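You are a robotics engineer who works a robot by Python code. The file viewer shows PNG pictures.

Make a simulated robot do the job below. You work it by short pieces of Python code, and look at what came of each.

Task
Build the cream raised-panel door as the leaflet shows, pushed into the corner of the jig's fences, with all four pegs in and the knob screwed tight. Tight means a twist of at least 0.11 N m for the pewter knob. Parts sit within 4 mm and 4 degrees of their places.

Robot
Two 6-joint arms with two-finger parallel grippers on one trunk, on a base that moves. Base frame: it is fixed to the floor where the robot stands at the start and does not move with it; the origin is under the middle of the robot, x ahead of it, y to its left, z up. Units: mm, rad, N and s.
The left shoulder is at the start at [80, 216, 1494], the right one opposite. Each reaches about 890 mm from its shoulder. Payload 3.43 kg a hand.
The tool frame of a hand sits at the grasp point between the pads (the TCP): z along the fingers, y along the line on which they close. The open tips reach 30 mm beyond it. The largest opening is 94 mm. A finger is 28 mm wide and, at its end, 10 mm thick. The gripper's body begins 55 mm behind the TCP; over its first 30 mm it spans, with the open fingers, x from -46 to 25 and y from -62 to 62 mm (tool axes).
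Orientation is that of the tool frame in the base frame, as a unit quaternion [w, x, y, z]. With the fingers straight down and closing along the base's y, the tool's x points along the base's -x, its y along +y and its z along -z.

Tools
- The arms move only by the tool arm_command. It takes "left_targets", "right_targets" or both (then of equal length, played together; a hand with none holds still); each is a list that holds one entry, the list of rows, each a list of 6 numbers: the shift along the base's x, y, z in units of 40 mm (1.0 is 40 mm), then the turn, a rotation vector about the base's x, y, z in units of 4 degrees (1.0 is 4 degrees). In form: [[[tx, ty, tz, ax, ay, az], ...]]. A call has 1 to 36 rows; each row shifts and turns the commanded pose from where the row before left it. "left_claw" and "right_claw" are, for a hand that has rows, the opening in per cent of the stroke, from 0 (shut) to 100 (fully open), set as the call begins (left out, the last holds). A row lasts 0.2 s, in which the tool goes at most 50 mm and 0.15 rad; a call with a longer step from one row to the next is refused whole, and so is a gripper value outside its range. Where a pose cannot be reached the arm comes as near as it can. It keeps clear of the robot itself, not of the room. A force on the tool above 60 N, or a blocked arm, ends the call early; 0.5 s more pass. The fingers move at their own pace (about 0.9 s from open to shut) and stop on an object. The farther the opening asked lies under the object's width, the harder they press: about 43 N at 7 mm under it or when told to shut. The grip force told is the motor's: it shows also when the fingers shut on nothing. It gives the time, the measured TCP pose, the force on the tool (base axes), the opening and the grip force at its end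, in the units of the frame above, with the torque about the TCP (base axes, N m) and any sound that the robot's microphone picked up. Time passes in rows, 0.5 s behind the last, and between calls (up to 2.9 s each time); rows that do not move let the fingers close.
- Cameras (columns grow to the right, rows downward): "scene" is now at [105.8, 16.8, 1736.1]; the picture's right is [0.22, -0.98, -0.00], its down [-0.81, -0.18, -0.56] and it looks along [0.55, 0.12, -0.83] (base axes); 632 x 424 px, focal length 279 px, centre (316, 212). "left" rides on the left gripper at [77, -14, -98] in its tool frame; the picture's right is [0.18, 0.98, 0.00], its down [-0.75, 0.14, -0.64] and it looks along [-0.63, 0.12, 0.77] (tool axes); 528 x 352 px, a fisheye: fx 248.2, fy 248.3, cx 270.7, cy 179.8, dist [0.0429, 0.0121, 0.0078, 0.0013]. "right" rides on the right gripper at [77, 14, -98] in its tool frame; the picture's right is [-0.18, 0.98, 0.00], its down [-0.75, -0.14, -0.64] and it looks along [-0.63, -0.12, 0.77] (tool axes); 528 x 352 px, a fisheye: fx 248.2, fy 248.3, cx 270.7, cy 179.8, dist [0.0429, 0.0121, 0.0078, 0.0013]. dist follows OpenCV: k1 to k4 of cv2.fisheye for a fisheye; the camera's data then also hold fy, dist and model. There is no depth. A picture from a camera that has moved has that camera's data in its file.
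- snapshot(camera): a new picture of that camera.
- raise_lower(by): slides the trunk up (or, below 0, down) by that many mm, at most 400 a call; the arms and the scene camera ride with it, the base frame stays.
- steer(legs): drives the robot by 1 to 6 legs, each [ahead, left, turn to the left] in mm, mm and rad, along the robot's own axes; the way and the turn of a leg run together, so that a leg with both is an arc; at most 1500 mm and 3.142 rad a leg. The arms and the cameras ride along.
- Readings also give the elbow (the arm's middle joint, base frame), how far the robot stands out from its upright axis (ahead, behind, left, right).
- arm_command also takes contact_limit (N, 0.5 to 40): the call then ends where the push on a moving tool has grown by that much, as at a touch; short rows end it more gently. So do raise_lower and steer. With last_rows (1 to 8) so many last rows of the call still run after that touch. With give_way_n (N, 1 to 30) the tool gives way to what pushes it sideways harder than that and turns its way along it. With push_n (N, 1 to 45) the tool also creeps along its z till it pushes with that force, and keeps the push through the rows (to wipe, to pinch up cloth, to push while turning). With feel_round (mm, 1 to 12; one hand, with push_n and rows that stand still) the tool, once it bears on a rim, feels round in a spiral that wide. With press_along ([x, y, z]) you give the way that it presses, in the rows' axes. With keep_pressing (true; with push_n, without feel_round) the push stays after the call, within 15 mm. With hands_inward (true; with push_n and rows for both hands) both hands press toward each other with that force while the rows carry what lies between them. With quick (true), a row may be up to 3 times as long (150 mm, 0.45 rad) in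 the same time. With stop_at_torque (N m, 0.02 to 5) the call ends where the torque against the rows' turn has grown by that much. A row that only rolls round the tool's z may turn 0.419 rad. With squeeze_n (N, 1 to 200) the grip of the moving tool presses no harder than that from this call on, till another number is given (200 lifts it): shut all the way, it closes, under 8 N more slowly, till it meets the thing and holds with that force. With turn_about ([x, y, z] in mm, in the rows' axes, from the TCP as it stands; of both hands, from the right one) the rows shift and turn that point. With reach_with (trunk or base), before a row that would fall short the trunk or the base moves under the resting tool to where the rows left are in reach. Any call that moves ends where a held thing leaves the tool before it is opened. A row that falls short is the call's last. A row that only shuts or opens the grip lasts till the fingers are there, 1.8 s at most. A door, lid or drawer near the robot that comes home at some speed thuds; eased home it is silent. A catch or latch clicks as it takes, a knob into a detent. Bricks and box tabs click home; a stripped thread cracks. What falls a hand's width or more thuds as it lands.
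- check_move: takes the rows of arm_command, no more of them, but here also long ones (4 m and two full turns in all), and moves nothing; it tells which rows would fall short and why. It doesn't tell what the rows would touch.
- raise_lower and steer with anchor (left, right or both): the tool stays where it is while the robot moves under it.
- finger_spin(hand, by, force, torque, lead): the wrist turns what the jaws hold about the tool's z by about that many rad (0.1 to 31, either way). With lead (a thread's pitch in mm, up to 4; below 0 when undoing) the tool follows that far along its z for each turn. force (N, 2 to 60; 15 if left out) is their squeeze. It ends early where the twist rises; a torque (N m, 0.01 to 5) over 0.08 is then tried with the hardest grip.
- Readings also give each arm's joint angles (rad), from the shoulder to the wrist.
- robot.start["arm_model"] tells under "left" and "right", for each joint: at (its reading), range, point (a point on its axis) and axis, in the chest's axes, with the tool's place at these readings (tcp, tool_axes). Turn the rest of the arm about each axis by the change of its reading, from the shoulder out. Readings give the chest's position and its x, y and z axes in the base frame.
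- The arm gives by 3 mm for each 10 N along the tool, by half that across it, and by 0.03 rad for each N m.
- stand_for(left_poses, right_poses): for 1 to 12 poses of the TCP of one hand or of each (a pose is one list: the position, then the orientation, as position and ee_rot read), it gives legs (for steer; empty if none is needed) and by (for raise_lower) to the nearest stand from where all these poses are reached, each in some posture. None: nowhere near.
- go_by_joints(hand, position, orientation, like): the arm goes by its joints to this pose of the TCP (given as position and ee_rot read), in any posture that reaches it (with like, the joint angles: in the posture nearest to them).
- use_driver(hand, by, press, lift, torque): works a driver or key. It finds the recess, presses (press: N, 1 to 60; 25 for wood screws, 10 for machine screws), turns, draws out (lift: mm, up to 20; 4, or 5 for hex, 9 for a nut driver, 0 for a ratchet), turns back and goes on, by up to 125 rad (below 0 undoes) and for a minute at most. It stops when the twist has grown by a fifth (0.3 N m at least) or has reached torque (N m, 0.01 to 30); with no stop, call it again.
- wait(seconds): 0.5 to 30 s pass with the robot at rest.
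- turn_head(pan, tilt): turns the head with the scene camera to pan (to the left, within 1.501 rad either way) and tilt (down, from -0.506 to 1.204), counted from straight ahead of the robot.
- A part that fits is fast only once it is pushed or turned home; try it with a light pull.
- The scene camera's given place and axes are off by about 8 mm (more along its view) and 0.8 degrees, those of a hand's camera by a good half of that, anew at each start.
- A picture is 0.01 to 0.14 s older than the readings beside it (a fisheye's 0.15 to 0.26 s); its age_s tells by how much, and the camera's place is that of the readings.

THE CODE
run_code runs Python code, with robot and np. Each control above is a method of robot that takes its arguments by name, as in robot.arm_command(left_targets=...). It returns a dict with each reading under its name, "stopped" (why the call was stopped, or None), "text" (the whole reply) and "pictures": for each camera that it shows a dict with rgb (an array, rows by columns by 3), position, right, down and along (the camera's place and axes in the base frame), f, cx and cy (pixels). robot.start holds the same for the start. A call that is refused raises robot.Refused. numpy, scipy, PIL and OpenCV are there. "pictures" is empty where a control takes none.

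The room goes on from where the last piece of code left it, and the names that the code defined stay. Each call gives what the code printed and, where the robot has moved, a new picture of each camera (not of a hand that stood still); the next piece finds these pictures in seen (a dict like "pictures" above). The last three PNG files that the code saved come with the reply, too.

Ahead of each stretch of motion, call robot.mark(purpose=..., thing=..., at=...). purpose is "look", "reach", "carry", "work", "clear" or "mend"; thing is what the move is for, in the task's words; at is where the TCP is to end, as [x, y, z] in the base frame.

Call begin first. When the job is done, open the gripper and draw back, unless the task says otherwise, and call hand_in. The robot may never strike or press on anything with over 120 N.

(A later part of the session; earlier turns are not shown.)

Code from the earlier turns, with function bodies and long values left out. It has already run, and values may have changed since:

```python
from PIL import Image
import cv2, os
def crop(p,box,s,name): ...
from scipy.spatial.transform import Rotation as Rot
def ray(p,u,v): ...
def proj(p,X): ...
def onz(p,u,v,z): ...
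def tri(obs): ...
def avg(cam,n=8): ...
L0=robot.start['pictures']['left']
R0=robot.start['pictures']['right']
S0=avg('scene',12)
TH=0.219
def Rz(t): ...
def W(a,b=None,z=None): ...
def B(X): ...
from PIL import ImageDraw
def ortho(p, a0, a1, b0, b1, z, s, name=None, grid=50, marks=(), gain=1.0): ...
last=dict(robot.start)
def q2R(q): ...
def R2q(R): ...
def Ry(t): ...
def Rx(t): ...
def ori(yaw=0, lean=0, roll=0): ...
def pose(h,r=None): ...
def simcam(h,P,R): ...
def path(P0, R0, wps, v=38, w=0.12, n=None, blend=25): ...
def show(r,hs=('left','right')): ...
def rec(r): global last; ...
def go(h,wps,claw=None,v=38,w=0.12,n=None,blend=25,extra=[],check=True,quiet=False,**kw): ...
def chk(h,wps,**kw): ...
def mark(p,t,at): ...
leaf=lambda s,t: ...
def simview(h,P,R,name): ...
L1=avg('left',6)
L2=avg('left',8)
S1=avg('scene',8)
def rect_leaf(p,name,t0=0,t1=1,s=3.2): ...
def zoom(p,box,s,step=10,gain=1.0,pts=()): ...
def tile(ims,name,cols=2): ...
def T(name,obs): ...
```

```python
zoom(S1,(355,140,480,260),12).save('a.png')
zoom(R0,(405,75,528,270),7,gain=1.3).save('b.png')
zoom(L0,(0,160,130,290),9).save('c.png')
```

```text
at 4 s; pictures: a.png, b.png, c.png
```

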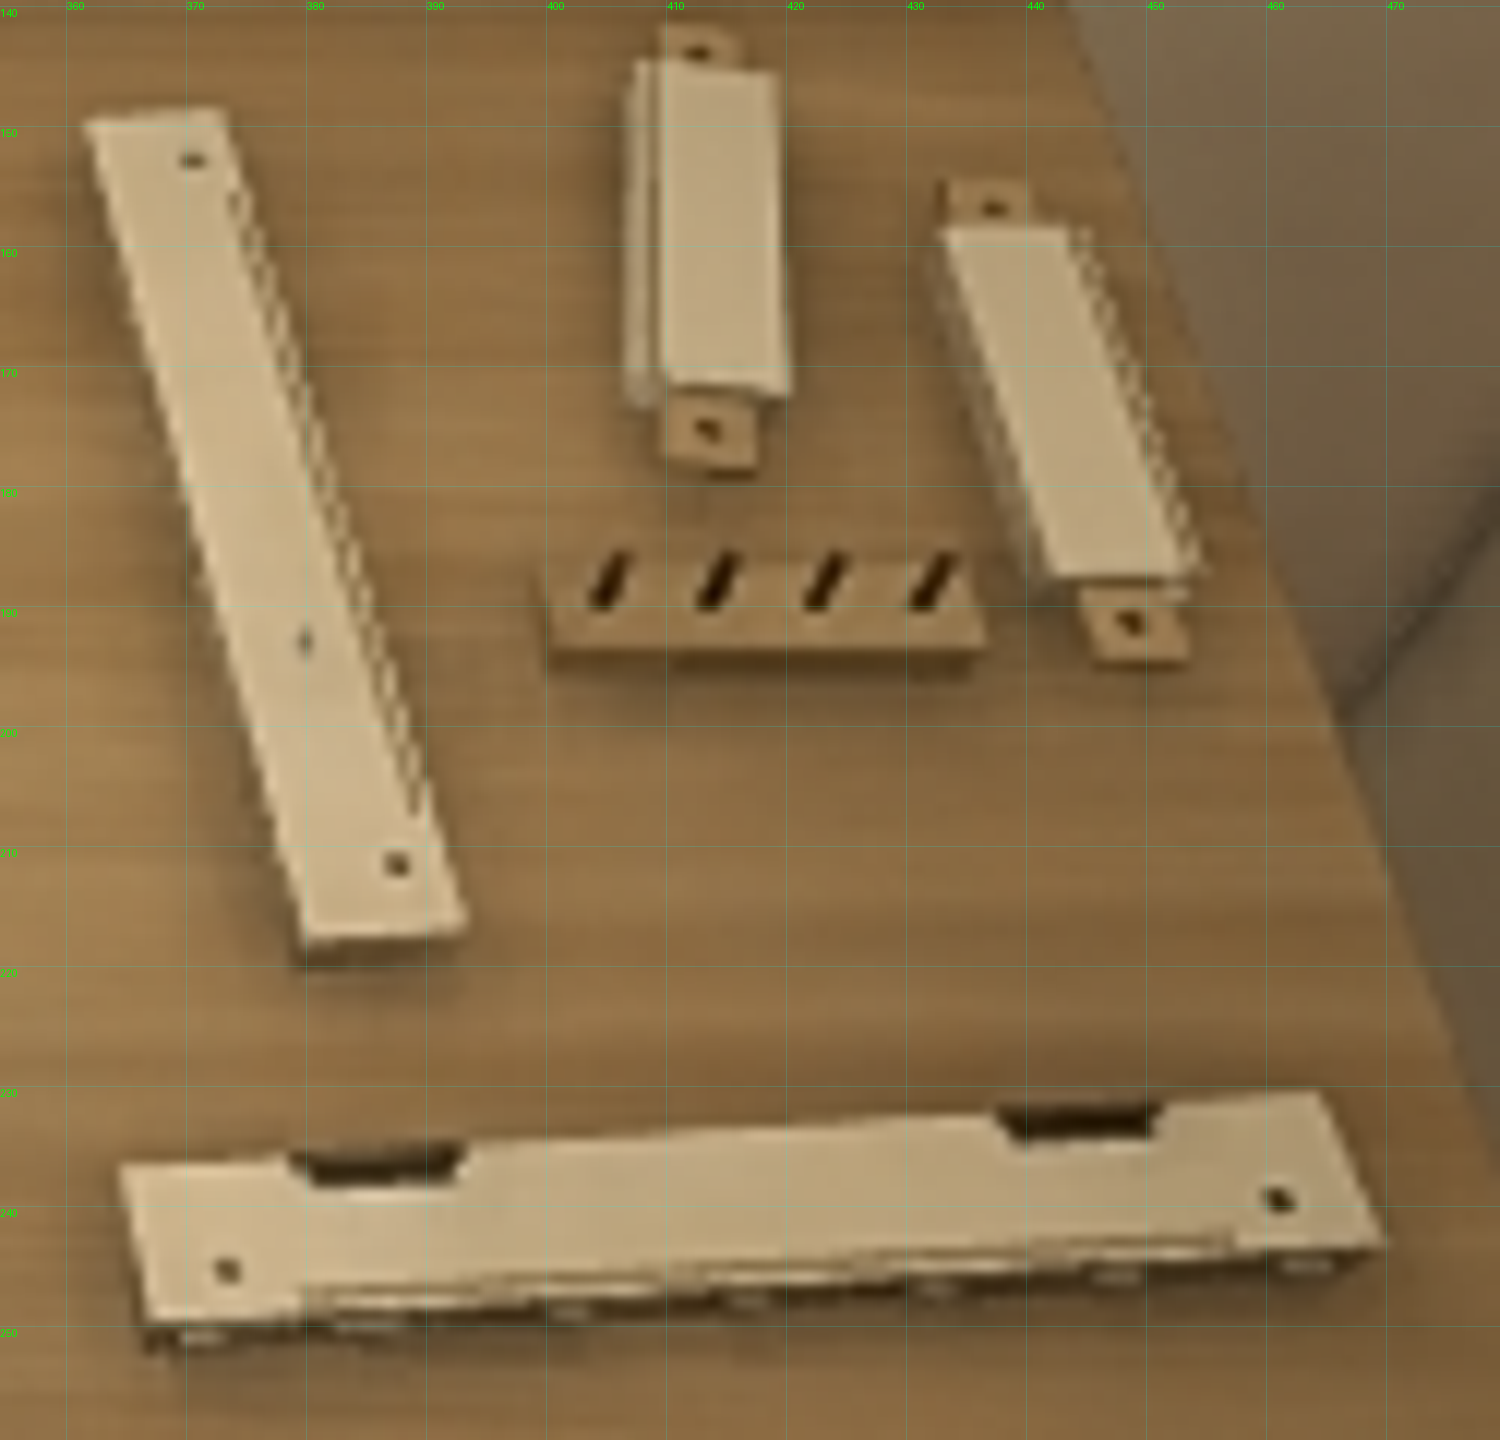

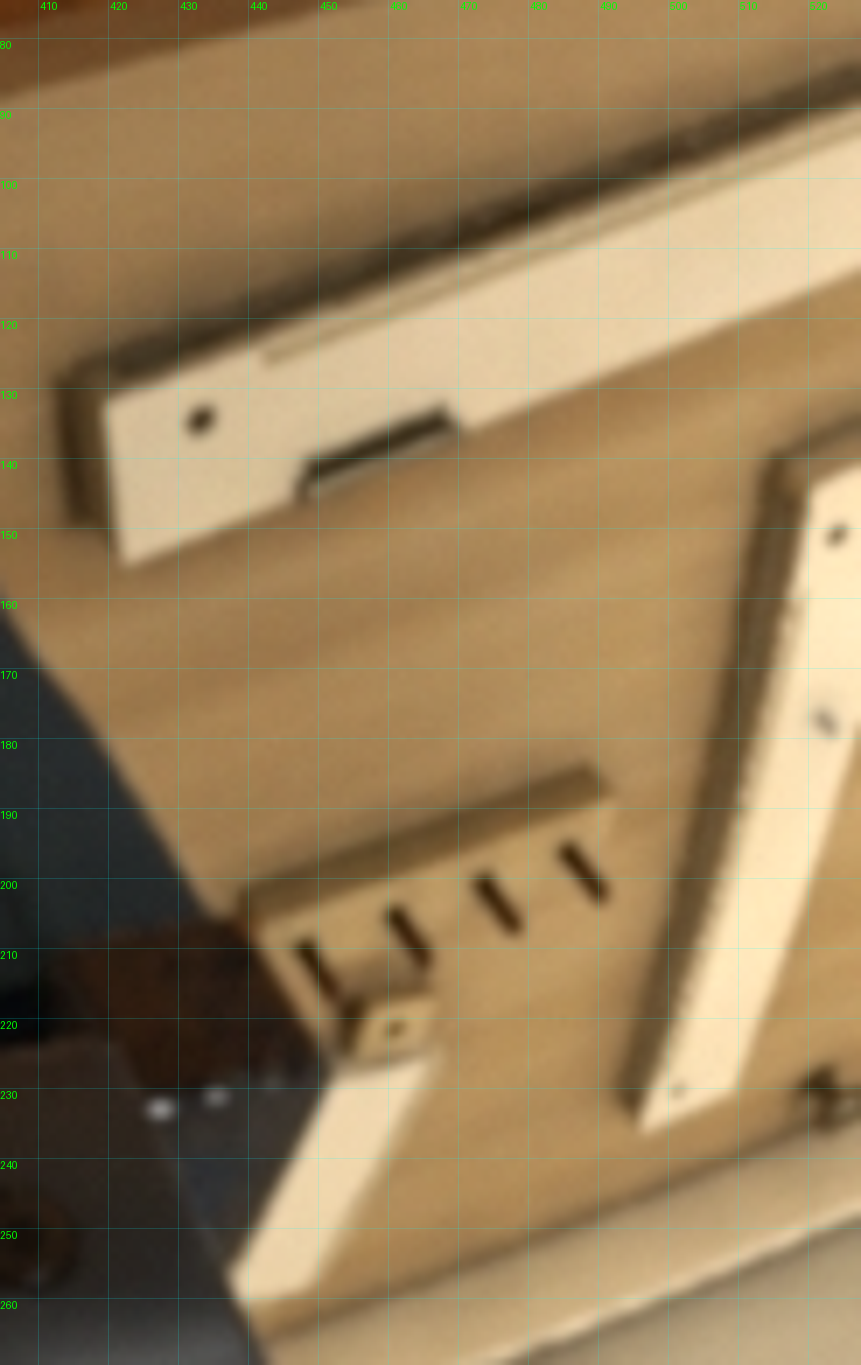

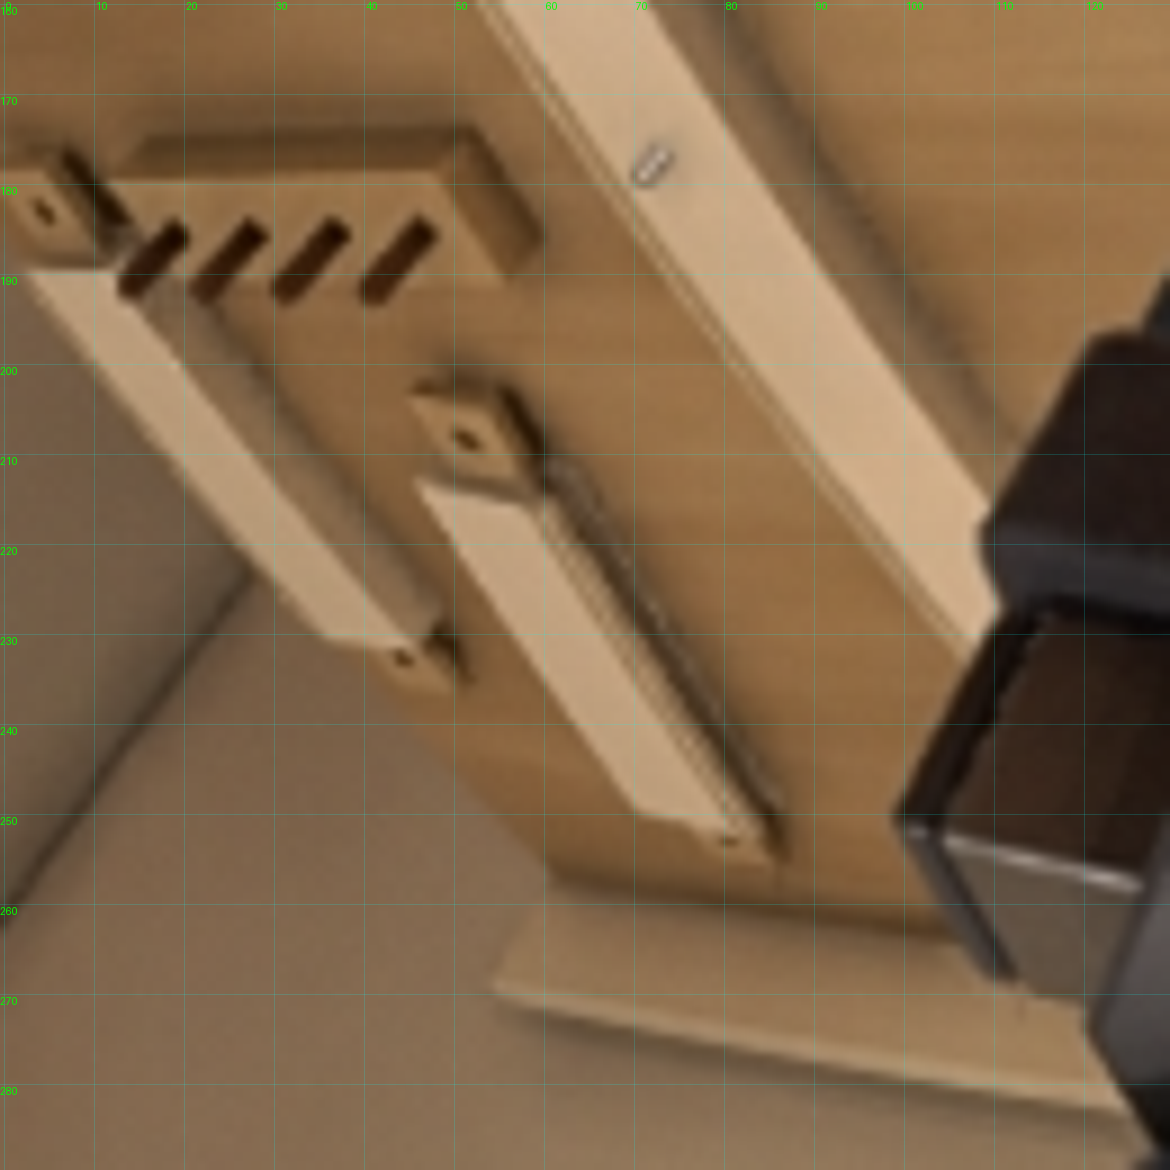

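```python
from scipy.optimize import least_squares
V={};OBS={};ZG={}
def addv(n,p,cam): p['cam']=cam;p['name']=n;V[n]=p
for n,p,c in[('S0',S0,'scene'),('L0',L0,'left'),('L1',L1,'left'),('R0',R0,'right'),('S1',S1,'scene')]:addv(n,p,c)
def ob(n,g=None,**kw):
    OBS.setdefault(n,{}).update(kw)
    if g:ZG[n]=g
MOUNT={c:np.zeros(6) for c in('scene','left','right')};VN={};PT={}
def corr(p,m=None,e=None):
    m=MOUNT[p['cam']] if m is None else m
    if e is None: e=VN.get(p.get('name'),np.zeros(6))
    M=np.stack([p['right'],p['down'],p['along']],1);U,_,Vt=np.linalg.svd(M);M=U@Vt
    M2=Rot.from_rotvec(e[3:]).as_matrix()@M@Rot.from_rotvec(m[3:]).as_matrix()
    q=dict(p);q.update(position=p['position']+M@m[:3]+e[:3],right=M2[:,0],down=M2[:,1],along=M2[:,2]);return q
PRI={'scene':np.r_[5,5,8,[.009]*3],'left':np.r_[3,3,4,[.006]*3],'right':np.r_[3,3,4,[.006]*3]}
ZFIX={}
EXTRA=[]
def BA(verbose=True):
    names=[n for n in OBS if len(OBS[n])>=2 or n in ZG];vs=list(V);cs=list(MOUNT);gs=sorted(set(ZG[n] for n in names if n in ZG))
    X0=[]
    for n in names:
        if n in PT:X0.append(PT[n])
        elif len(OBS[n])>=2:X0.append(B(tri([(corr(V[v]),*uv) for v,uv in OBS[n].items()])[0]))
        else:
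            v,uv=list(OBS[n].items())[0];X0.append(B(onz(corr(V[v]),*uv,865)))
    X0=np.array(X0);g0=[np.mean([X0[i][2] for i,n in enumerate(names) if ZG.get(n)==g]) for g in gs]
    x0=np.r_[np.concatenate([MOUNT[c] for c in cs]),np.concatenate([VN.get(v,np.zeros(6)) for v in vs]),X0.ravel(),g0]
    idx={v:[(i,OBS[n][v]) for i,n in enumerate(names) if v in OBS[n]] for v in vs}
    def unp(x):
        m=x[:18].reshape(3,6);e=x[18:18+6*len(vs)].reshape(-1,6);k=18+6*len(vs);X=x[k:k+3*len(names)].reshape(-1,3);return m,e,X,x[k+3*len(names):]
    def res(x,det=False):
        m,e,X,g=unp(x);o=[];D=[]
        for j,v in enumerate(vs):
            if not idx[v]:continue
            q=corr(V[v],m[cs.index(V[v]['cam'])],e[j]);d=proj(q,W(X[[i for i,_ in idx[v]]]))-np.array([uv for _,uv in idx[v]])
            o.append(d.ravel()/(.35 if V[v]['cam']=='scene' else .5));D+=[(v,names[i],dd) for (i,_),dd in zip(idx[v],d)]
        if det:return D
        o+=[m[i]/PRI[c] for i,c in enumerate(cs)];o.append((e/np.r_[[.9]*3,[.002]*3]).ravel())
        o.append(np.array([(X[i][2]-g[gs.index(ZG[n])])/.15 for i,n in enumerate(names) if n in ZG]))
        o.append(np.array([(g[gs.index(k)]-z)/s for k,(z,s) in ZFIX.items() if k in gs]))
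        if EXTRA:
            Pd=dict(zip(names,X));G=dict(zip(gs,g));Md=dict(zip(cs,m));Ed=dict(zip(vs,e))
            for f in EXTRA:o.append(np.atleast_1d(f(Pd,G,Md,Ed)))
        return np.concatenate(o)
    s=least_squares(res,x0,loss='soft_l1',f_scale=2,x_scale='jac',max_nfev=30)
    m,e,X,g=unp(s.x)
    for i,c in enumerate(cs):MOUNT[c]=m[i].copy()
    for j,v in enumerate(vs):VN[v]=e[j].copy()
    PT.update({n:X[i].copy() for i,n in enumerate(names)})
    global GZ;GZ=dict(zip(gs,g))
    C=np.linalg.pinv(s.jac.T@s.jac);sd=np.sqrt(np.diag(C));ms,_,Xs,gsd=unp(sd)
    for i,c in enumerate(cs):print(c,m[i][:3],np.round(np.degrees(m[i][3:]),2).tolist(),'sd',ms[i][:3],np.round(np.degrees(ms[i][3:]),2).tolist())
    print({k:(round(float(v),1),round(float(q),1)) for k,v,q in zip(gs,g,gsd)})
    if verbose:
        for i,n in enumerate(names):
            if verbose is True or any(n.startswith(k) for k in verbose):print(n,X[i],Xs[i],len(OBS[n]))
    print('big:',[(v,n,np.round(d,1).tolist()) for v,n,d in res(s.x,True) if np.abs(d).max()>1.1])
ob('jigNR','jig',S1=(342.7,254.3),L0=(89.5,15.3));ob('jigNL','jig',S1=(221.5,253.3))
ob('fenRn','fence',S1=(338.8,177.7),L1=(34.5,70.3));ob('fenRf','fence',S1=(338.5,173.3),L1=(39.3,83.2));ob('fenRb','jig',L1=(38,66.3))
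ob('fenC','fence',S1=(242.5,177.3),L1=(298.3,96.3));ob('fenLi','fence',S1=(238.5,196.7),L1=(322.5,20.3));ob('fenLo','fence',S1=(232.3,196.7),L1=(344.3,27))
ob('pFL','tongue',L0=(476.3,200.3),L1=(455.8,136.8),S0=(177.6,177.2));ob('pFR','tongue',L1=(360.5,108.3),S0=(221.7,177.3));ob('pNR','tongue',L0=(461,49),S0=(206.3,238.6));ob('pNL','tongue',S0=(155.2,237.7))
ob('pfFR','field',L0=(433,190),L1=(402.5,94.5),S0=(208.8,183.7));ob('pfFL','field',L0=(473.5,189),L1=(455.8,114.6));ob('pfNR','field',L0=(477.7,83),S0=(197,226.6));ob('pfNL','field',L0=(521,91.5),S0=(169.4,226.6))
ob('hL','stile',S1=(373.5,245.4),L0=(37.8,56));ob('hR','stile',S1=(461,239.5),R0=(433.2,134.5))
ob('hNL','stile',S1=(366.8,249.5),L0=(44.7,41.3));ob('hFL','stile',S1=(364.3,236.5),L0=(58,73));ob('hNR','stile',S1=(469.8,243.2),R0=(419.3,131.7));ob('hFR','stile',S1=(464.3,230.5),R0=(422,155.3))
ob('kN','stile',S1=(387.6,211.6),L0=(46,140.7),R0=(524.2,151));ob('kF','stile',S1=(370.5,152.8),L1=(16.8,130),R0=(501.4,230.3))
ob('kNL','stile',S1=(379.8,217.8),L0=(51.2,125.2));ob('kNR','stile',S1=(393.5,217),L0=(34.5,130.5));ob('kFL','stile',S1=(361.2,149.5),L1=(33.7,139.2));ob('kFR','stile',S1=(372.8,148.5),L1=(19,138.5),R0=(495.7,236.3))
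ob('r1N','tenon',S1=(413.5,175.3),L0=(51.5,208.3));ob('r1F','tenon',S1=(412.6,143.9),L0=(80.5,253));ob('r2N','tenon',S1=(448.7,191.4),L0=(4.4,183.1),R0=(461,221.4));ob('r2F','tenon',S1=(437.3,156.8),L0=(44.3,232.6))
ob('peg1','pegtop',S1=(406.2,186),L0=(41,191.9),R0=(490.5,202.7));ob('peg2','pegtop',S1=(415.2,186),L0=(31.3,191.9),R0=(478.2,207));ob('peg3','pegtop',S1=(424.2,186),L0=(22.2,191.9),R0=(465.3,211.5));ob('peg4','pegtop',S1=(433.2,186),L0=(14,191.5))
ob('blkNL','blk',S1=(400.5,193.5),L0=(48,178.7),R0=(492.3,187.7));ob('blkNLb','table',L0=(52.3,173.5),R0=(488.5,183.3))
ob('knob',None,L1=(79.5,165),S1=(340.3,138.7))
ob('leafR',None,L0=(244.5,225.5),L1=(142.5,107.3),S1=(298.3,167.5))
BA()
```

```text
scene [-0.1 -0.2  2.8] [-0.1, 0.05, 0.2] sd [3.9 3.5 3.7] [0.22, 0.22, 0.2]
left [-0.8  1.1 -1. ] [0.01, 0.1, -0.27] sd [2.5 2.2 3.1] [0.21, 0.22, 0.2]
right [ 0.6 -2.   0.4] [0.44, 0.15, -0.18] sd [2.9 2.8 3.4] [0.3, 0.25, 0.24]
{'blk': (859.1, 4.0), 'fence': (880.1, 4.4), 'field': (885.3, 4.5), 'jig': (863.5, 4.4), 'pegtop': (882.3, 3.8), 'stile': (864.5, 3.7), 'table': (843.1, 4.1), 'tenon': (854.4, 4.4), 'tongue': (874.6, 5.0)}
jigNR [526.9 -95.5 863.4] [2.8 2.9 4.4] 2
jigNL [529.4 317.3 863.5] [3.5 3.7 4.4] 1
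fenRn [856.7 -90.  880. ] [4.  4.8 4.4] 2
fenRf [879.7 -92.6 880. ] [4.2 4.7 4.4] 2
fenRb [860.2 -97.  863.5] [4.2 4.3 4.4] 1
fenC [858.2 290.1 880.1] [4.1 3.3 4.4] 2
fenLi [759.9 290.2 880.1] [3.4 3.2 4.4] 2
fenLo [760.5 313.9 880.1] [3.4 3.3 4.4] 2
pFL [859.5 556.7 874.6] [4.6 5.4 5. ] 3
pFR [858.7 376.4 874.6] [4.4 3.8 5. ] 2
pNR [579.  378.  874.6] [2.9 3.9 5. ] 2
pNL [581.  556.4 874.6] [3.7 5.  5. ] 1
pfFR [815.7 414.1 885.3] [3.9 3.9 4.5] 3
pfFL [816.9 512.3 885.3] [4.1 4.7 4.5] 2
pfNR [618.9 415.3 885.3] [3.1 3.9 4.5] 2
pfNL [619.3 512.7 885.3] [3.2 4.5 4.5] 2
hL [ 557.9 -206.9  864.5] [3.  2.5 3.7] 2
hR [ 579.2 -517.5  864.5] [3.2 3.  3.7] 2
hNL [ 541.6 -182.5  864.5] [2.9 2.5 3.7] 2
hFL [ 591.2 -178.5  864.5] [3.  2.5 3.7] 2
hNR [ 564.4 -544.   864.5] [3.2 3.  3.7] 2
hFR [ 616.  -540.3  864.5] [3.4 3.  3.7] 2
kN [ 700.1 -276.6  864.5] [3.4 2.8 3.7] 3
kF [1010.5 -249.4  864.5] [4.8 3.2 3.7] 3
kNL [ 671.9 -243.   864.5] [3.3 2.6 3.7] 2
kNR [ 676.2 -294.   864.5] [3.4 2.7 3.7] 2
kFL [1031.9 -210.4  864.5] [5.  3.5 3.7] 2
kFR [1037.1 -262.3  864.5] [5.  3.3 3.7] 3
r1N [ 888.4 -414.3  854.4] [4.6 3.5 4.4] 2
r1F [1079.4 -447.4  854.4] [5.9 3.9 4.4] 2
r2N [ 804.5 -536.7  854.5] [4.4 3.9 4.4] 3
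r2F [ 995.5 -539.5  854.4] [5.5 4.1 4.4] 2
peg1 [ 808.8 -361.3  882.3] [3.9 2.9 3.8] 3
peg2 [ 808.4 -396.4  882.3] [4.  2.9 3.8] 3
peg3 [ 808.1 -431.8  882.3] [4.  3.  3.8] 3
peg4 [ 808.1 -467.   882.3] [4.1 3.3 3.9] 2
blkNL [ 790.5 -342.8  859.1] [3.9 2.9 4. ] 3
blkNLb [ 790.2 -343.3  843.1] [3.9 3.  4.1] 2
knob [1099.4 -118.6  866.6] [5.5 3.6 4.2] 2
leafR [934.6  68.5 852. ] [4.5 3.1 4.2] 3
big: [('L0', 'leafR', [-0.4, 1.2]), ('R0', 'r2N', [-40.7, -5.1]), ('S1', 'fenRn', [-2.3, -0.4]), ('S1', 'fenRf', [-1.6, -0.3])]
at 4 s; pictures: none, as the robot has not moved
```

```python
OBS['r1N']['R0']=OBS['r2N'].pop('R0')
del OBS['leafR']
BA(['jig','fen','p','h'])
tile([zoom(L1,(20,50,70,100),14),zoom(S1,(320,160,370,210),14),zoom(L1,(285,5,355,120),7),zoom(S1,(220,160,270,210),14)],'a.png')
print(L1['age_s'],L0['age_s'])
```

```text
scene [-0.4 -0.3  5.4] [-0.17, 0.31, 0.16] sd [3.9 3.5 3.7] [0.22, 0.22, 0.19]
left [-2.8 -0.  -0.1] [-0.05, -0.3, -0.27] sd [2.8 2.2 3.1] [0.21, 0.22, 0.21]
right [ 0.5 -2.1 -0.5] [0.12, 0.28, -0.43] sd [2.9 2.8 3.4] [0.26, 0.25, 0.26]
{'blk': (864.2, 3.9), 'fence': (871.0, 3.6), 'field': (882.7, 4.6), 'jig': (859.8, 4.0), 'pegtop': (887.5, 3.8), 'stile': (868.1, 3.7), 'table': (848.3, 4.0), 'tenon': (860.7, 4.1), 'tongue': (874.4, 5.0)}
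jigNR [ 525.6 -101.6  859.8] [2.8 2.7 4. ] 2
jigNL [530.1 313.2 859.8] [3.3 3.7 4. ] 1
fenRn [ 861.3 -103.   871. ] [3.7 3.1 3.6] 2
fenRf [ 884.5 -104.7  871. ] [3.8 3.1 3.6] 2
fenRb [ 861.4 -104.9  859.8] [4.  3.8 4. ] 1
fenC [863.9 287.3 871. ] [3.9 3.6 3.6] 2
fenLi [763.3 287.8 871. ] [3.3 3.4 3.6] 2
fenLo [764. 312. 871.] [3.3 3.6 3.6] 2
pFL [860.  548.7 874.4] [4.6 5.4 5. ] 3
pFR [859.  370.7 874.4] [4.3 4.  5. ] 2
pNR [580.  372.5 874.3] [2.9 4.  5. ] 2
pNL [581.9 550.  874.4] [3.7 5.1 5. ] 1
pfFR [817.6 409.6 882.7] [4.  4.1 4.6] 3
pfFL [819.  507.2 882.7] [4.1 4.9 4.6] 2
pfNR [620.5 411.2 882.7] [3.1 4.  4.6] 2
pfNL [621.2 508.  882.7] [3.2 4.6 4.6] 2
hL [ 555.6 -208.9  868.1] [2.9 2.5 3.7] 2
hR [ 577.2 -518.8  868.1] [3.2 3.  3.7] 2
hNL [ 539.5 -184.5  868.1] [2.8 2.5 3.7] 2
hFL [ 588.9 -180.8  868.1] [2.9 2.5 3.7] 2
hNR [ 562.7 -545.2  868.1] [3.2 3.  3.7] 2
hFR [ 613.9 -541.3  868.1] [3.4 3.  3.7] 2
peg1 [ 803.5 -362.6  887.5] [3.8 3.  3.8] 3
peg2 [ 803.2 -397.6  887.5] [3.8 3.  3.8] 3
peg3 [ 802.9 -432.9  887.5] [3.9 3.  3.8] 3
peg4 [ 802.7 -467.8  887.5] [4.  3.4 3.8] 2
big: []
0.249 0.24
at 4 s; pictures: a.png
```

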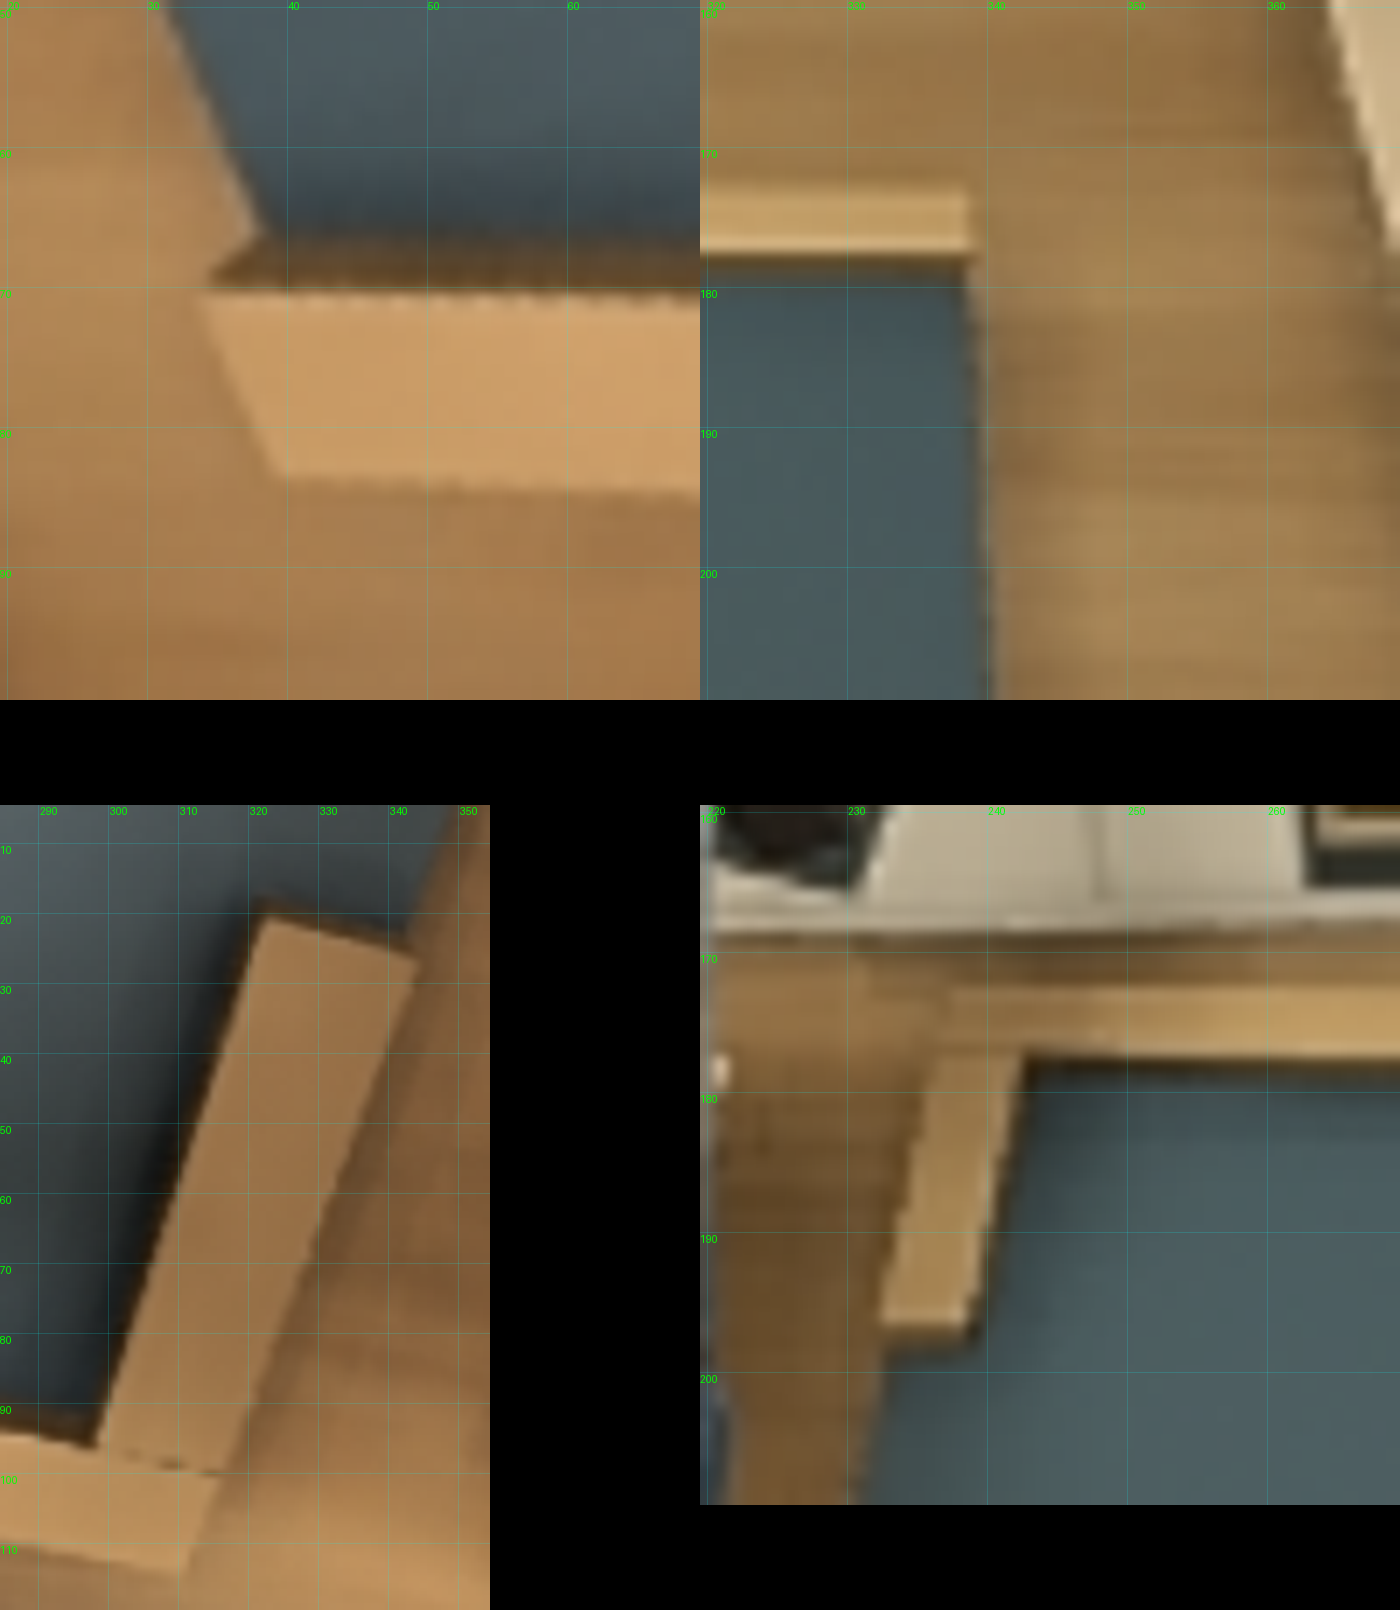

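```python
AM=robot.start['arm_model']
def fk(h,q):
    m=AM[h];R=np.eye(3);t=np.zeros(3);pts=[]
    for i in range(7):
        p=np.array(m['point'][i]);pts.append(R@p+t);ax=np.array(m['axis'][i])
        if np.linalg.norm(ax)<.5:continue
        Ri=Rot.from_rotvec(ax/np.linalg.norm(ax)*(q[i]-m['at'][i])).as_matrix()
        t=t+R@(p-Ri@p);R=R@Ri
    return R@np.array(m['tcp'])+t,R@np.array(m['tool_axes']).T,np.array(pts)
FREE=[0,1,3,4,5,6]
def ik(h,P,R,stand,q0=None):
    # stand: a,b,heading(deg, bench),chest z
    C=W(stand[0],stand[1],stand[3]);Rc=Rz(TH+np.radians(stand[2]));Pl=Rc.T@(P-C);Rl=Rc.T@R
    rg=np.array(AM[h]['range'])[FREE];sg=1 if h=='left' else -1
    d=Pl-205*Rl[:,2]-np.array(AM[h]['point'][1]);az=np.arctan2(d[1],d[0]);yaw=np.arctan2(-Rl[0,1],Rl[1,1])
    j7=(yaw-az+np.pi)%(2*np.pi)-np.pi
    if q0 is None:q0=np.array([sg*az,.6,0,1.2,0,-1.8,sg*j7])
    x0=np.clip(np.array(q0)[FREE],rg[:,0]+1e-3,rg[:,1]-1e-3)
    def f(x):
        q=np.zeros(7);q[FREE]=x;p,r,_=fk(h,q);return np.r_[p-Pl,200*Rot.from_matrix(r@Rl.T).as_rotvec()]
    s=least_squares(f,x0,bounds=(rg[:,0],rg[:,1]),max_nfev=40);q=np.zeros(7);q[FREE]=s.x
    pts=B(fk(h,q)[2]@Rc.T+C)
    return q,float(np.linalg.norm(s.fun)),pts
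def reach(stand,items):
    print('stand',stand)
    for n,h,p,R in items:
        q,e,pts=ik(h,W(*p),R,stand);print('  %-14s err %5.1f'%(n,e),np.round(q[FREE],2).tolist(),'elb',pts[3].round())
items=[('hinge pick','right',(577,-363,881),ori(94)),('hinge up','right',(577,-363,980),ori(94)),('hinge place','right',(820,100,893),ori(90)),
('r2 pick','right',(885,-535,881),ori(0)),('r2 up','right',(885,-535,950),ori(0)),('r2 place','right',(680,262,893),ori(0)),
('r1 pick','right',(960,-427,881),ori(-10)),('r1 up','right',(960,-427,950),ori(-10)),('r1 place','right',(680,-48,893),ori(0)),
('k pick','right',(855,-250,881),ori(5)),('k place','right',(585,107,893),ori(95)),('peg','right',(803,-468,905),ori(90)),('pegFL','right',(828,262,915),ori(90)),('pegNR','right',(638,-48,960),ori(0)),
('knob','right',(1095,-120,885),ori(0)),('knob pl','right',(628,35,950),ori(0))]
for st in[(240,0,20,1400),(240,-20,35,1380)]:reach(st,items)
```

```text
stand (240, 0, 20, 1400)
  hinge pick     err   0.0 [1.13, -0.24, 2.07, -0.0, -1.83, -2.42] elb [ 353. -140. 1039.]
  hinge up       err  24.7 [1.13, -0.23, 2.35, -0.0, -2.01, -2.42] elb [ 354. -141. 1039.]
  hinge place    err   0.0 [-0.22, 0.45, 1.26, 0.0, -1.71, -1.0] elb [ 551.  -72. 1091.]
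  r2 pick        err   3.7 [0.98, 0.99, 0.22, -0.0, -1.2, -0.63] elb [ 651. -365. 1234.]
  r2 up          err   0.0 [0.98, 0.84, 0.75, -0.0, -1.59, -0.63] elb [ 627. -348. 1186.]
  r2 place       err   0.0 [-0.63, 0.5, 1.18, 0.0, -1.68, 0.98] elb [ 503.   -4. 1100.]
  r1 pick        err  11.2 [0.76, 1.0, 0.22, -0.0, -1.18, -0.24] elb [ 686. -306. 1235.]
  r1 up          err   0.0 [0.76, 0.91, 0.61, -0.0, -1.52, -0.24] elb [ 671. -300. 1208.]
  r1 place       err   0.0 [-0.06, -0.09, 1.97, 0.0, -1.88, 0.41] elb [ 393. -174. 1036.]
  k pick         err   0.0 [0.51, 0.33, 1.41, 0.0, -1.74, -0.25] elb [ 540. -200. 1070.]
  k place        err   0.0 [-0.61, -0.02, 1.9, 0.0, -1.88, -0.69] elb [ 406. -151. 1037.]
  peg            err   0.0 [0.96, 0.44, 1.31, -0.0, -1.75, -2.19] elb [ 542. -284. 1088.]
  pegFL          err   0.0 [-0.43, 0.95, 0.42, 0.0, -1.37, -0.79] elb [ 613.   48. 1219.]
  pegNR          err  14.9 [-0.12, -0.18, 2.25, 0.0, -2.01, 0.47] elb [ 362. -189. 1037.]
  knob           err  67.3 [0.27, 1.03, 0.22, 0.0, -1.03, 0.08] elb [ 717. -150. 1244.]
  knob pl        err  10.0 [-0.37, -0.07, 2.12, 0.0, -2.01, 0.72] elb [ 397. -168. 1036.]
stand (240, -20, 35, 1380)
  hinge pick     err   0.0 [1.57, -0.25, 2.15, -0.0, -1.89, -2.6] elb [ 398. -107. 1020.]
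  hinge up       err  34.6 [1.57, -0.27, 2.42, -0.0, -2.01, -2.6] elb [ 395. -102. 1021.]
  hinge place    err   0.0 [0.04, 0.32, 1.52, 0.0, -1.84, -1.0] elb [ 554.  -70. 1048.]
  r2 pick        err   0.0 [1.31, 0.79, 0.69, -0.0, -1.48, -0.7] elb [ 646. -333. 1151.]
  r2 up          err   0.0 [1.31, 0.76, 0.96, -0.0, -1.72, -0.7] elb [ 641. -329. 1144.]
  r2 place       err   0.0 [-0.41, 0.37, 1.45, 0.0, -1.82, 1.02] elb [ 515.   -9. 1056.]
  r1 pick        err   0.0 [1.09, 0.8, 0.66, -0.0, -1.47, -0.3] elb [ 683. -283. 1155.]
  r1 up          err   0.0 [1.09, 0.77, 0.94, -0.0, -1.71, -0.3] elb [ 676. -280. 1146.]
  r1 place       err   0.0 [0.22, -0.21, 2.15, 0.0, -1.94, 0.39] elb [ 394. -165. 1018.]
  k pick         err   0.0 [0.84, 0.24, 1.6, -0.0, -1.84, -0.32] elb [ 547. -178. 1037.]
  k place        err   0.0 [-0.42, -0.12, 2.07, 0.0, -1.95, -0.63] elb [ 425. -157. 1016.]
  peg            err   0.0 [1.31, 0.4, 1.44, -0.0, -1.84, -2.27] elb [ 562. -264. 1061.]
  pegFL          err   0.0 [-0.19, 0.67, 1.02, 0.0, -1.69, -0.77] elb [ 606.   32. 1120.]
  pegNR          err  21.6 [0.15, -0.33, 2.42, 0.0, -2.01, 0.46] elb [ 356. -187. 1025.]
  knob           err  32.0 [0.56, 1.04, 0.22, -0.0, -1.16, 0.05] elb [ 761. -136. 1230.]
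  knob pl        err  19.8 [-0.14, -0.21, 2.3, 0.0, -2.01, 0.75] elb [ 400. -178. 1018.]
at 4 s; pictures: none, as the robot has not moved
```

```python
def stand_now(r=None):
    x,y,h=(r or last)['robot x, y, heading'];ab=B([x,y,0]);return ab[0],ab[1],np.degrees(h-TH),(r or last)['chest position'][2]
def leg_to(a,b,hd):
    x,y,h=last['robot x, y, heading'];t=TH+np.radians(hd)-h;d=W(a,b,0)-[x,y,0]
    v=Rz(-h-t/2)@d/np.sinc(t/2/np.pi);return [float(v[0]),float(v[1]),float(t)]
wp=[(W(790,262,1070),ori(-35,22)),(W(711,249,1020),ori(-122,0))]
chk('left',wp)
mark('clear','leaflet',wp[-1][0])
r=go('left',wp,w=0.13)
print(leg_to(230,0,20))
```

```text
22 rows: every row is in reach
t 8.7 stopped: None
left abz [ 711.5  247.2 1021.8] yaw -121.9 z-axis [-0.005, -0.004, -1.0] F [ 0.3 -0.7  0.4] T [0.0, 0.05, 0.0] w 94.1 gf 0.0 q [0.312, 0.74, 0.0, 0.871, 0.003, -1.616, -2.222] elb [ 394.4  217.9 1252.4]
[234.4397178491625, -13.980951737492298, 0.5620658503988659]
at 9 s; pictures: scene, left
```

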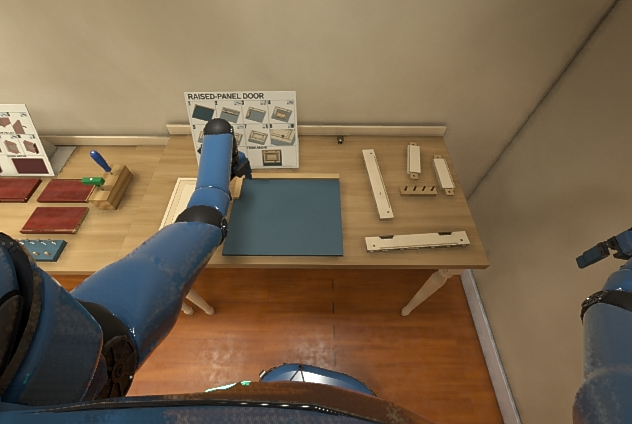

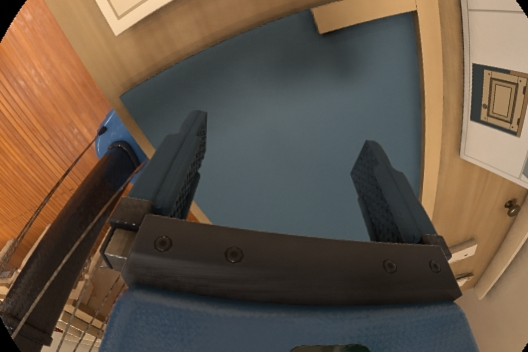

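```python
L3=avg('left',6);addv('L3',L3,'left')
zoom(L3,(0,0,200,352),4,20).save('a.png')
zoom(L3,(290,0,528,130),6).save('b.png')
zoom(L3,(410,120,528,300),7).save('c.png')
```

```text
at 9 s; pictures: a.png, b.png, c.png
```

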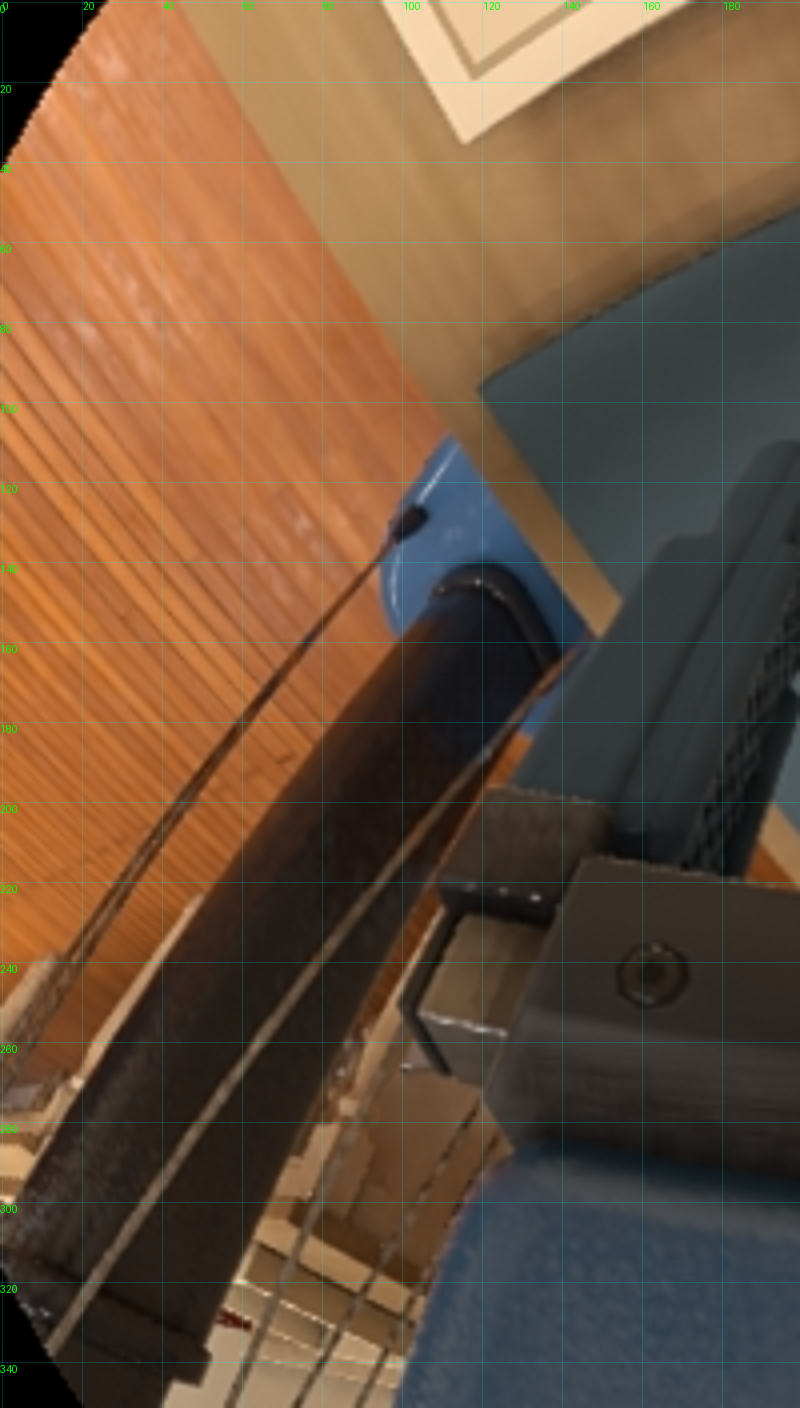

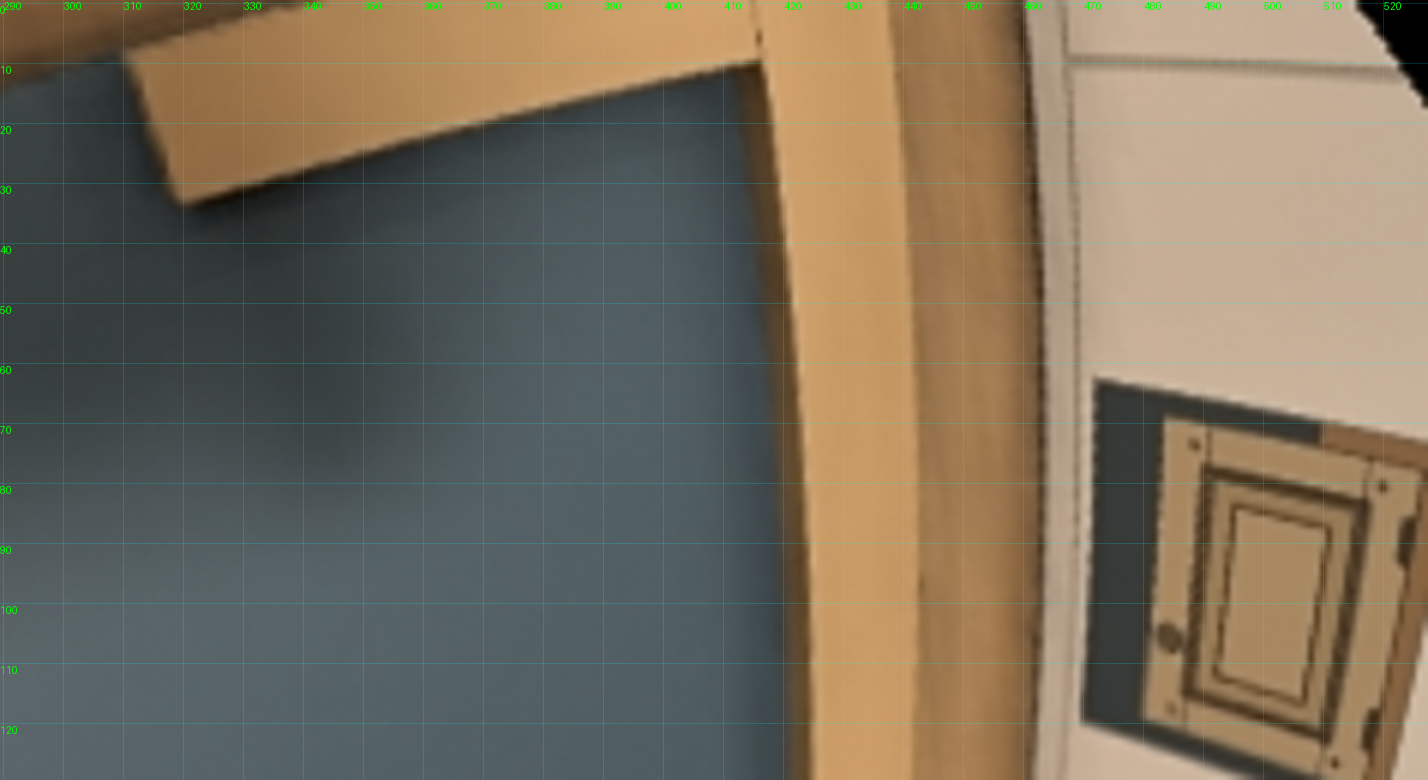

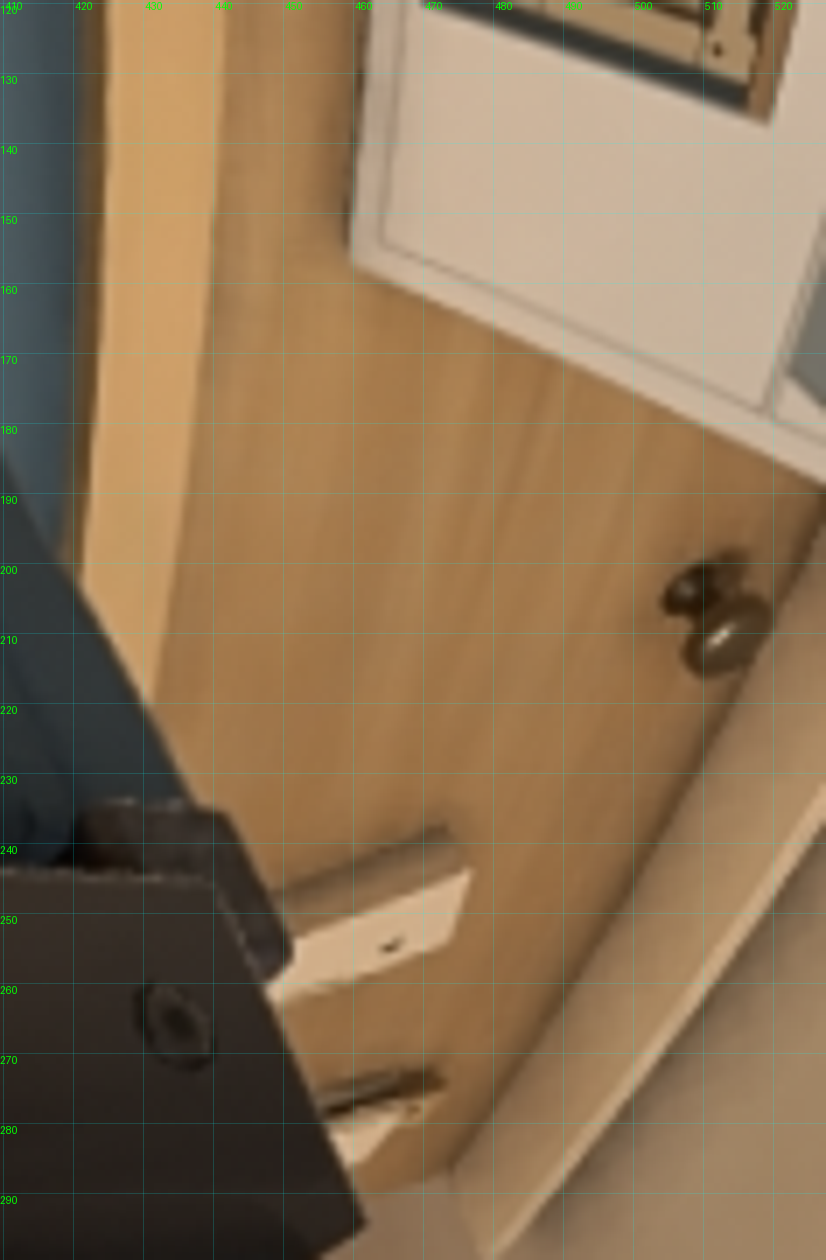

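```python
ob('jigNL',L3=(118.7,96.3));ob('pNR',L3=(115.6,35.3));ob('fenC',L3=(416.6,9.6));ob('fenLi',L3=(319.5,33.8));ob('fenLo',L3=(310.3,8.5));ob('kF',L3=(465.4,254.7));ob('kFL',L3=(477,243.6));ob('kFR',L3=(473.7,254));ob('knob',L3=(513.3,210.5));ob('r1F',L3=(468.6,278))
ob('fenCb','jig',L3=(411.5,10.5))
BA(['jig','fen','pN','pF','kn'])
mark('reach','hinge stile',W(952,-413,1096))
r=rec(robot.steer(legs=[leg_to(230,0,20)]));show(r);print(stand_now(),r['stands out'])
r=rec(robot.turn_head(pan=-0.40,tilt=1.1));print(r['text'])
```

```text
scene [ 0.7 -0.3  6.3] [-0.14, 0.42, 0.19] sd [3.6 3.4 3.5] [0.19, 0.2, 0.18]
left [-6.9 -0.4 -1.7] [-0.16, -0.32, -0.25] sd [0.9 1.9 2. ] [0.16, 0.15, 0.16]
right [ 0.2 -1.9 -1.2] [0.1, 0.26, -0.34] sd [2.8 2.6 3.2] [0.25, 0.23, 0.24]
{'blk': (866.7, 3.2), 'fence': (874.0, 3.0), 'field': (885.0, 3.5), 'jig': (862.9, 3.0), 'pegtop': (890.0, 3.0), 'stile': (870.6, 2.9), 'table': (850.9, 3.2), 'tenon': (863.2, 3.2), 'tongue': (876.8, 3.1)}
jigNR [ 525.  -103.9  862.9] [1.5 1.7 3. ] 2
jigNL [529.4 309.7 862.9] [1.4 1.3 3. ] 2
fenRn [ 859.3 -105.6  874. ] [1.9 1.9 3. ] 2
fenRf [ 882.4 -107.4  874. ] [2.  1.9 3. ] 2
fenRb [ 859.3 -107.3  862.9] [2.  2.4 3. ] 1
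fenC [862.6 282.1 874.1] [1.2 1.  3. ] 3
fenLi [762.4 282.9 874. ] [0.9 0.9 3. ] 3
fenLo [762.3 307.6 874. ] [0.9 1.  3. ] 3
pFL [858.8 543.  876.8] [1.9 2.5 3.1] 3
pFR [857.7 365.7 876.8] [1.6 1.6 3.1] 2
pNR [579.5 367.4 876.8] [1.2 1.3 3.1] 3
pNL [581.6 544.4 876.8] [2.2 2.5 3.1] 1
knob [1093.7 -125.9  870.5] [3.2 2.4 3.3] 3
fenCb [862.8 279.9 862.9] [1.4 1.1 3. ] 1
big: []
t 12.2 stopped: None
left abz [ 692.7  597.3 1021.5] yaw -89.1 z-axis [-0.003, -0.005, -1.0] F [ 0.6 -0.1 -0.9] T [0.02, -0.0, 0.01] w 94.1 gf 0.0 q [0.312, 0.74, 0.0, 0.867, 0.003, -1.614, -2.222] elb [ 443.8  399.3 1251.3]
right abz [ 955.6 -403.7 1095.6] yaw 20.4 z-axis [-0.002, -0.002, -1.0] F [ 1.1 -0.1 -0.4] T [0.07, 0.02, 0.03] w 94.1 gf 0.0 q [0.742, 0.871, 0.0, 0.855, 0.0, -1.726, -0.742] elb [ 657.1 -283.  1289. ]
(np.float64(232.83158047705362), np.float64(0.324241510746848), np.float64(20.397297506657306), 1494.0) [706.0, 390.0, 498.0, 697.0]
t: 13.6
left_position: [545.9, 733.1, 1022.0]
left_ee_rot: [0.001, 0.619, 0.785, -0.003]
left_force: [1.1, -0.5, 0.4]
left_ft_torque: [0.02, 0.01, 0.03]
left_grip_width: 94.1
left_finger_force: 0.1
left_joint angles: [0.312, 0.742, 0.0, 0.867, 0.003, -1.614, -2.222]
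left_elbow: [346.4, 486.2, 1251.3]
right_position: [1020.9, -186.7, 1096.8]
right_ee_rot: [0.0, -0.284, 0.959, -0.001]
right_force: [-0.5, 0.5, 0.0]
right_ft_torque: [0.01, -0.01, 0.02]
right_grip_width: 94.1
right_finger_force: 0.0
right_joint angles: [0.742, 0.871, 0.0, 0.855, 0.0, -1.726, -0.742]
right_elbow: [702.9, -133.5, 1289.0]
trunk travel left (down, up): [-826.0, 14.0]
robot x, y, heading: [227.1, 50.8, 0.575]
stands out: [705.0, 390.0, 498.0, 697.0]
chest position: [224.0, 51.7, 1493.7]
chest axes: [[0.8389, 0.5443, -0.0004], [-0.5443, 0.8389, 0.0], [0.0004, 0.0002, 1.0]]
head pan, tilt: [-0.398, 1.1]
at 14 s; pictures: scene, right, left
```

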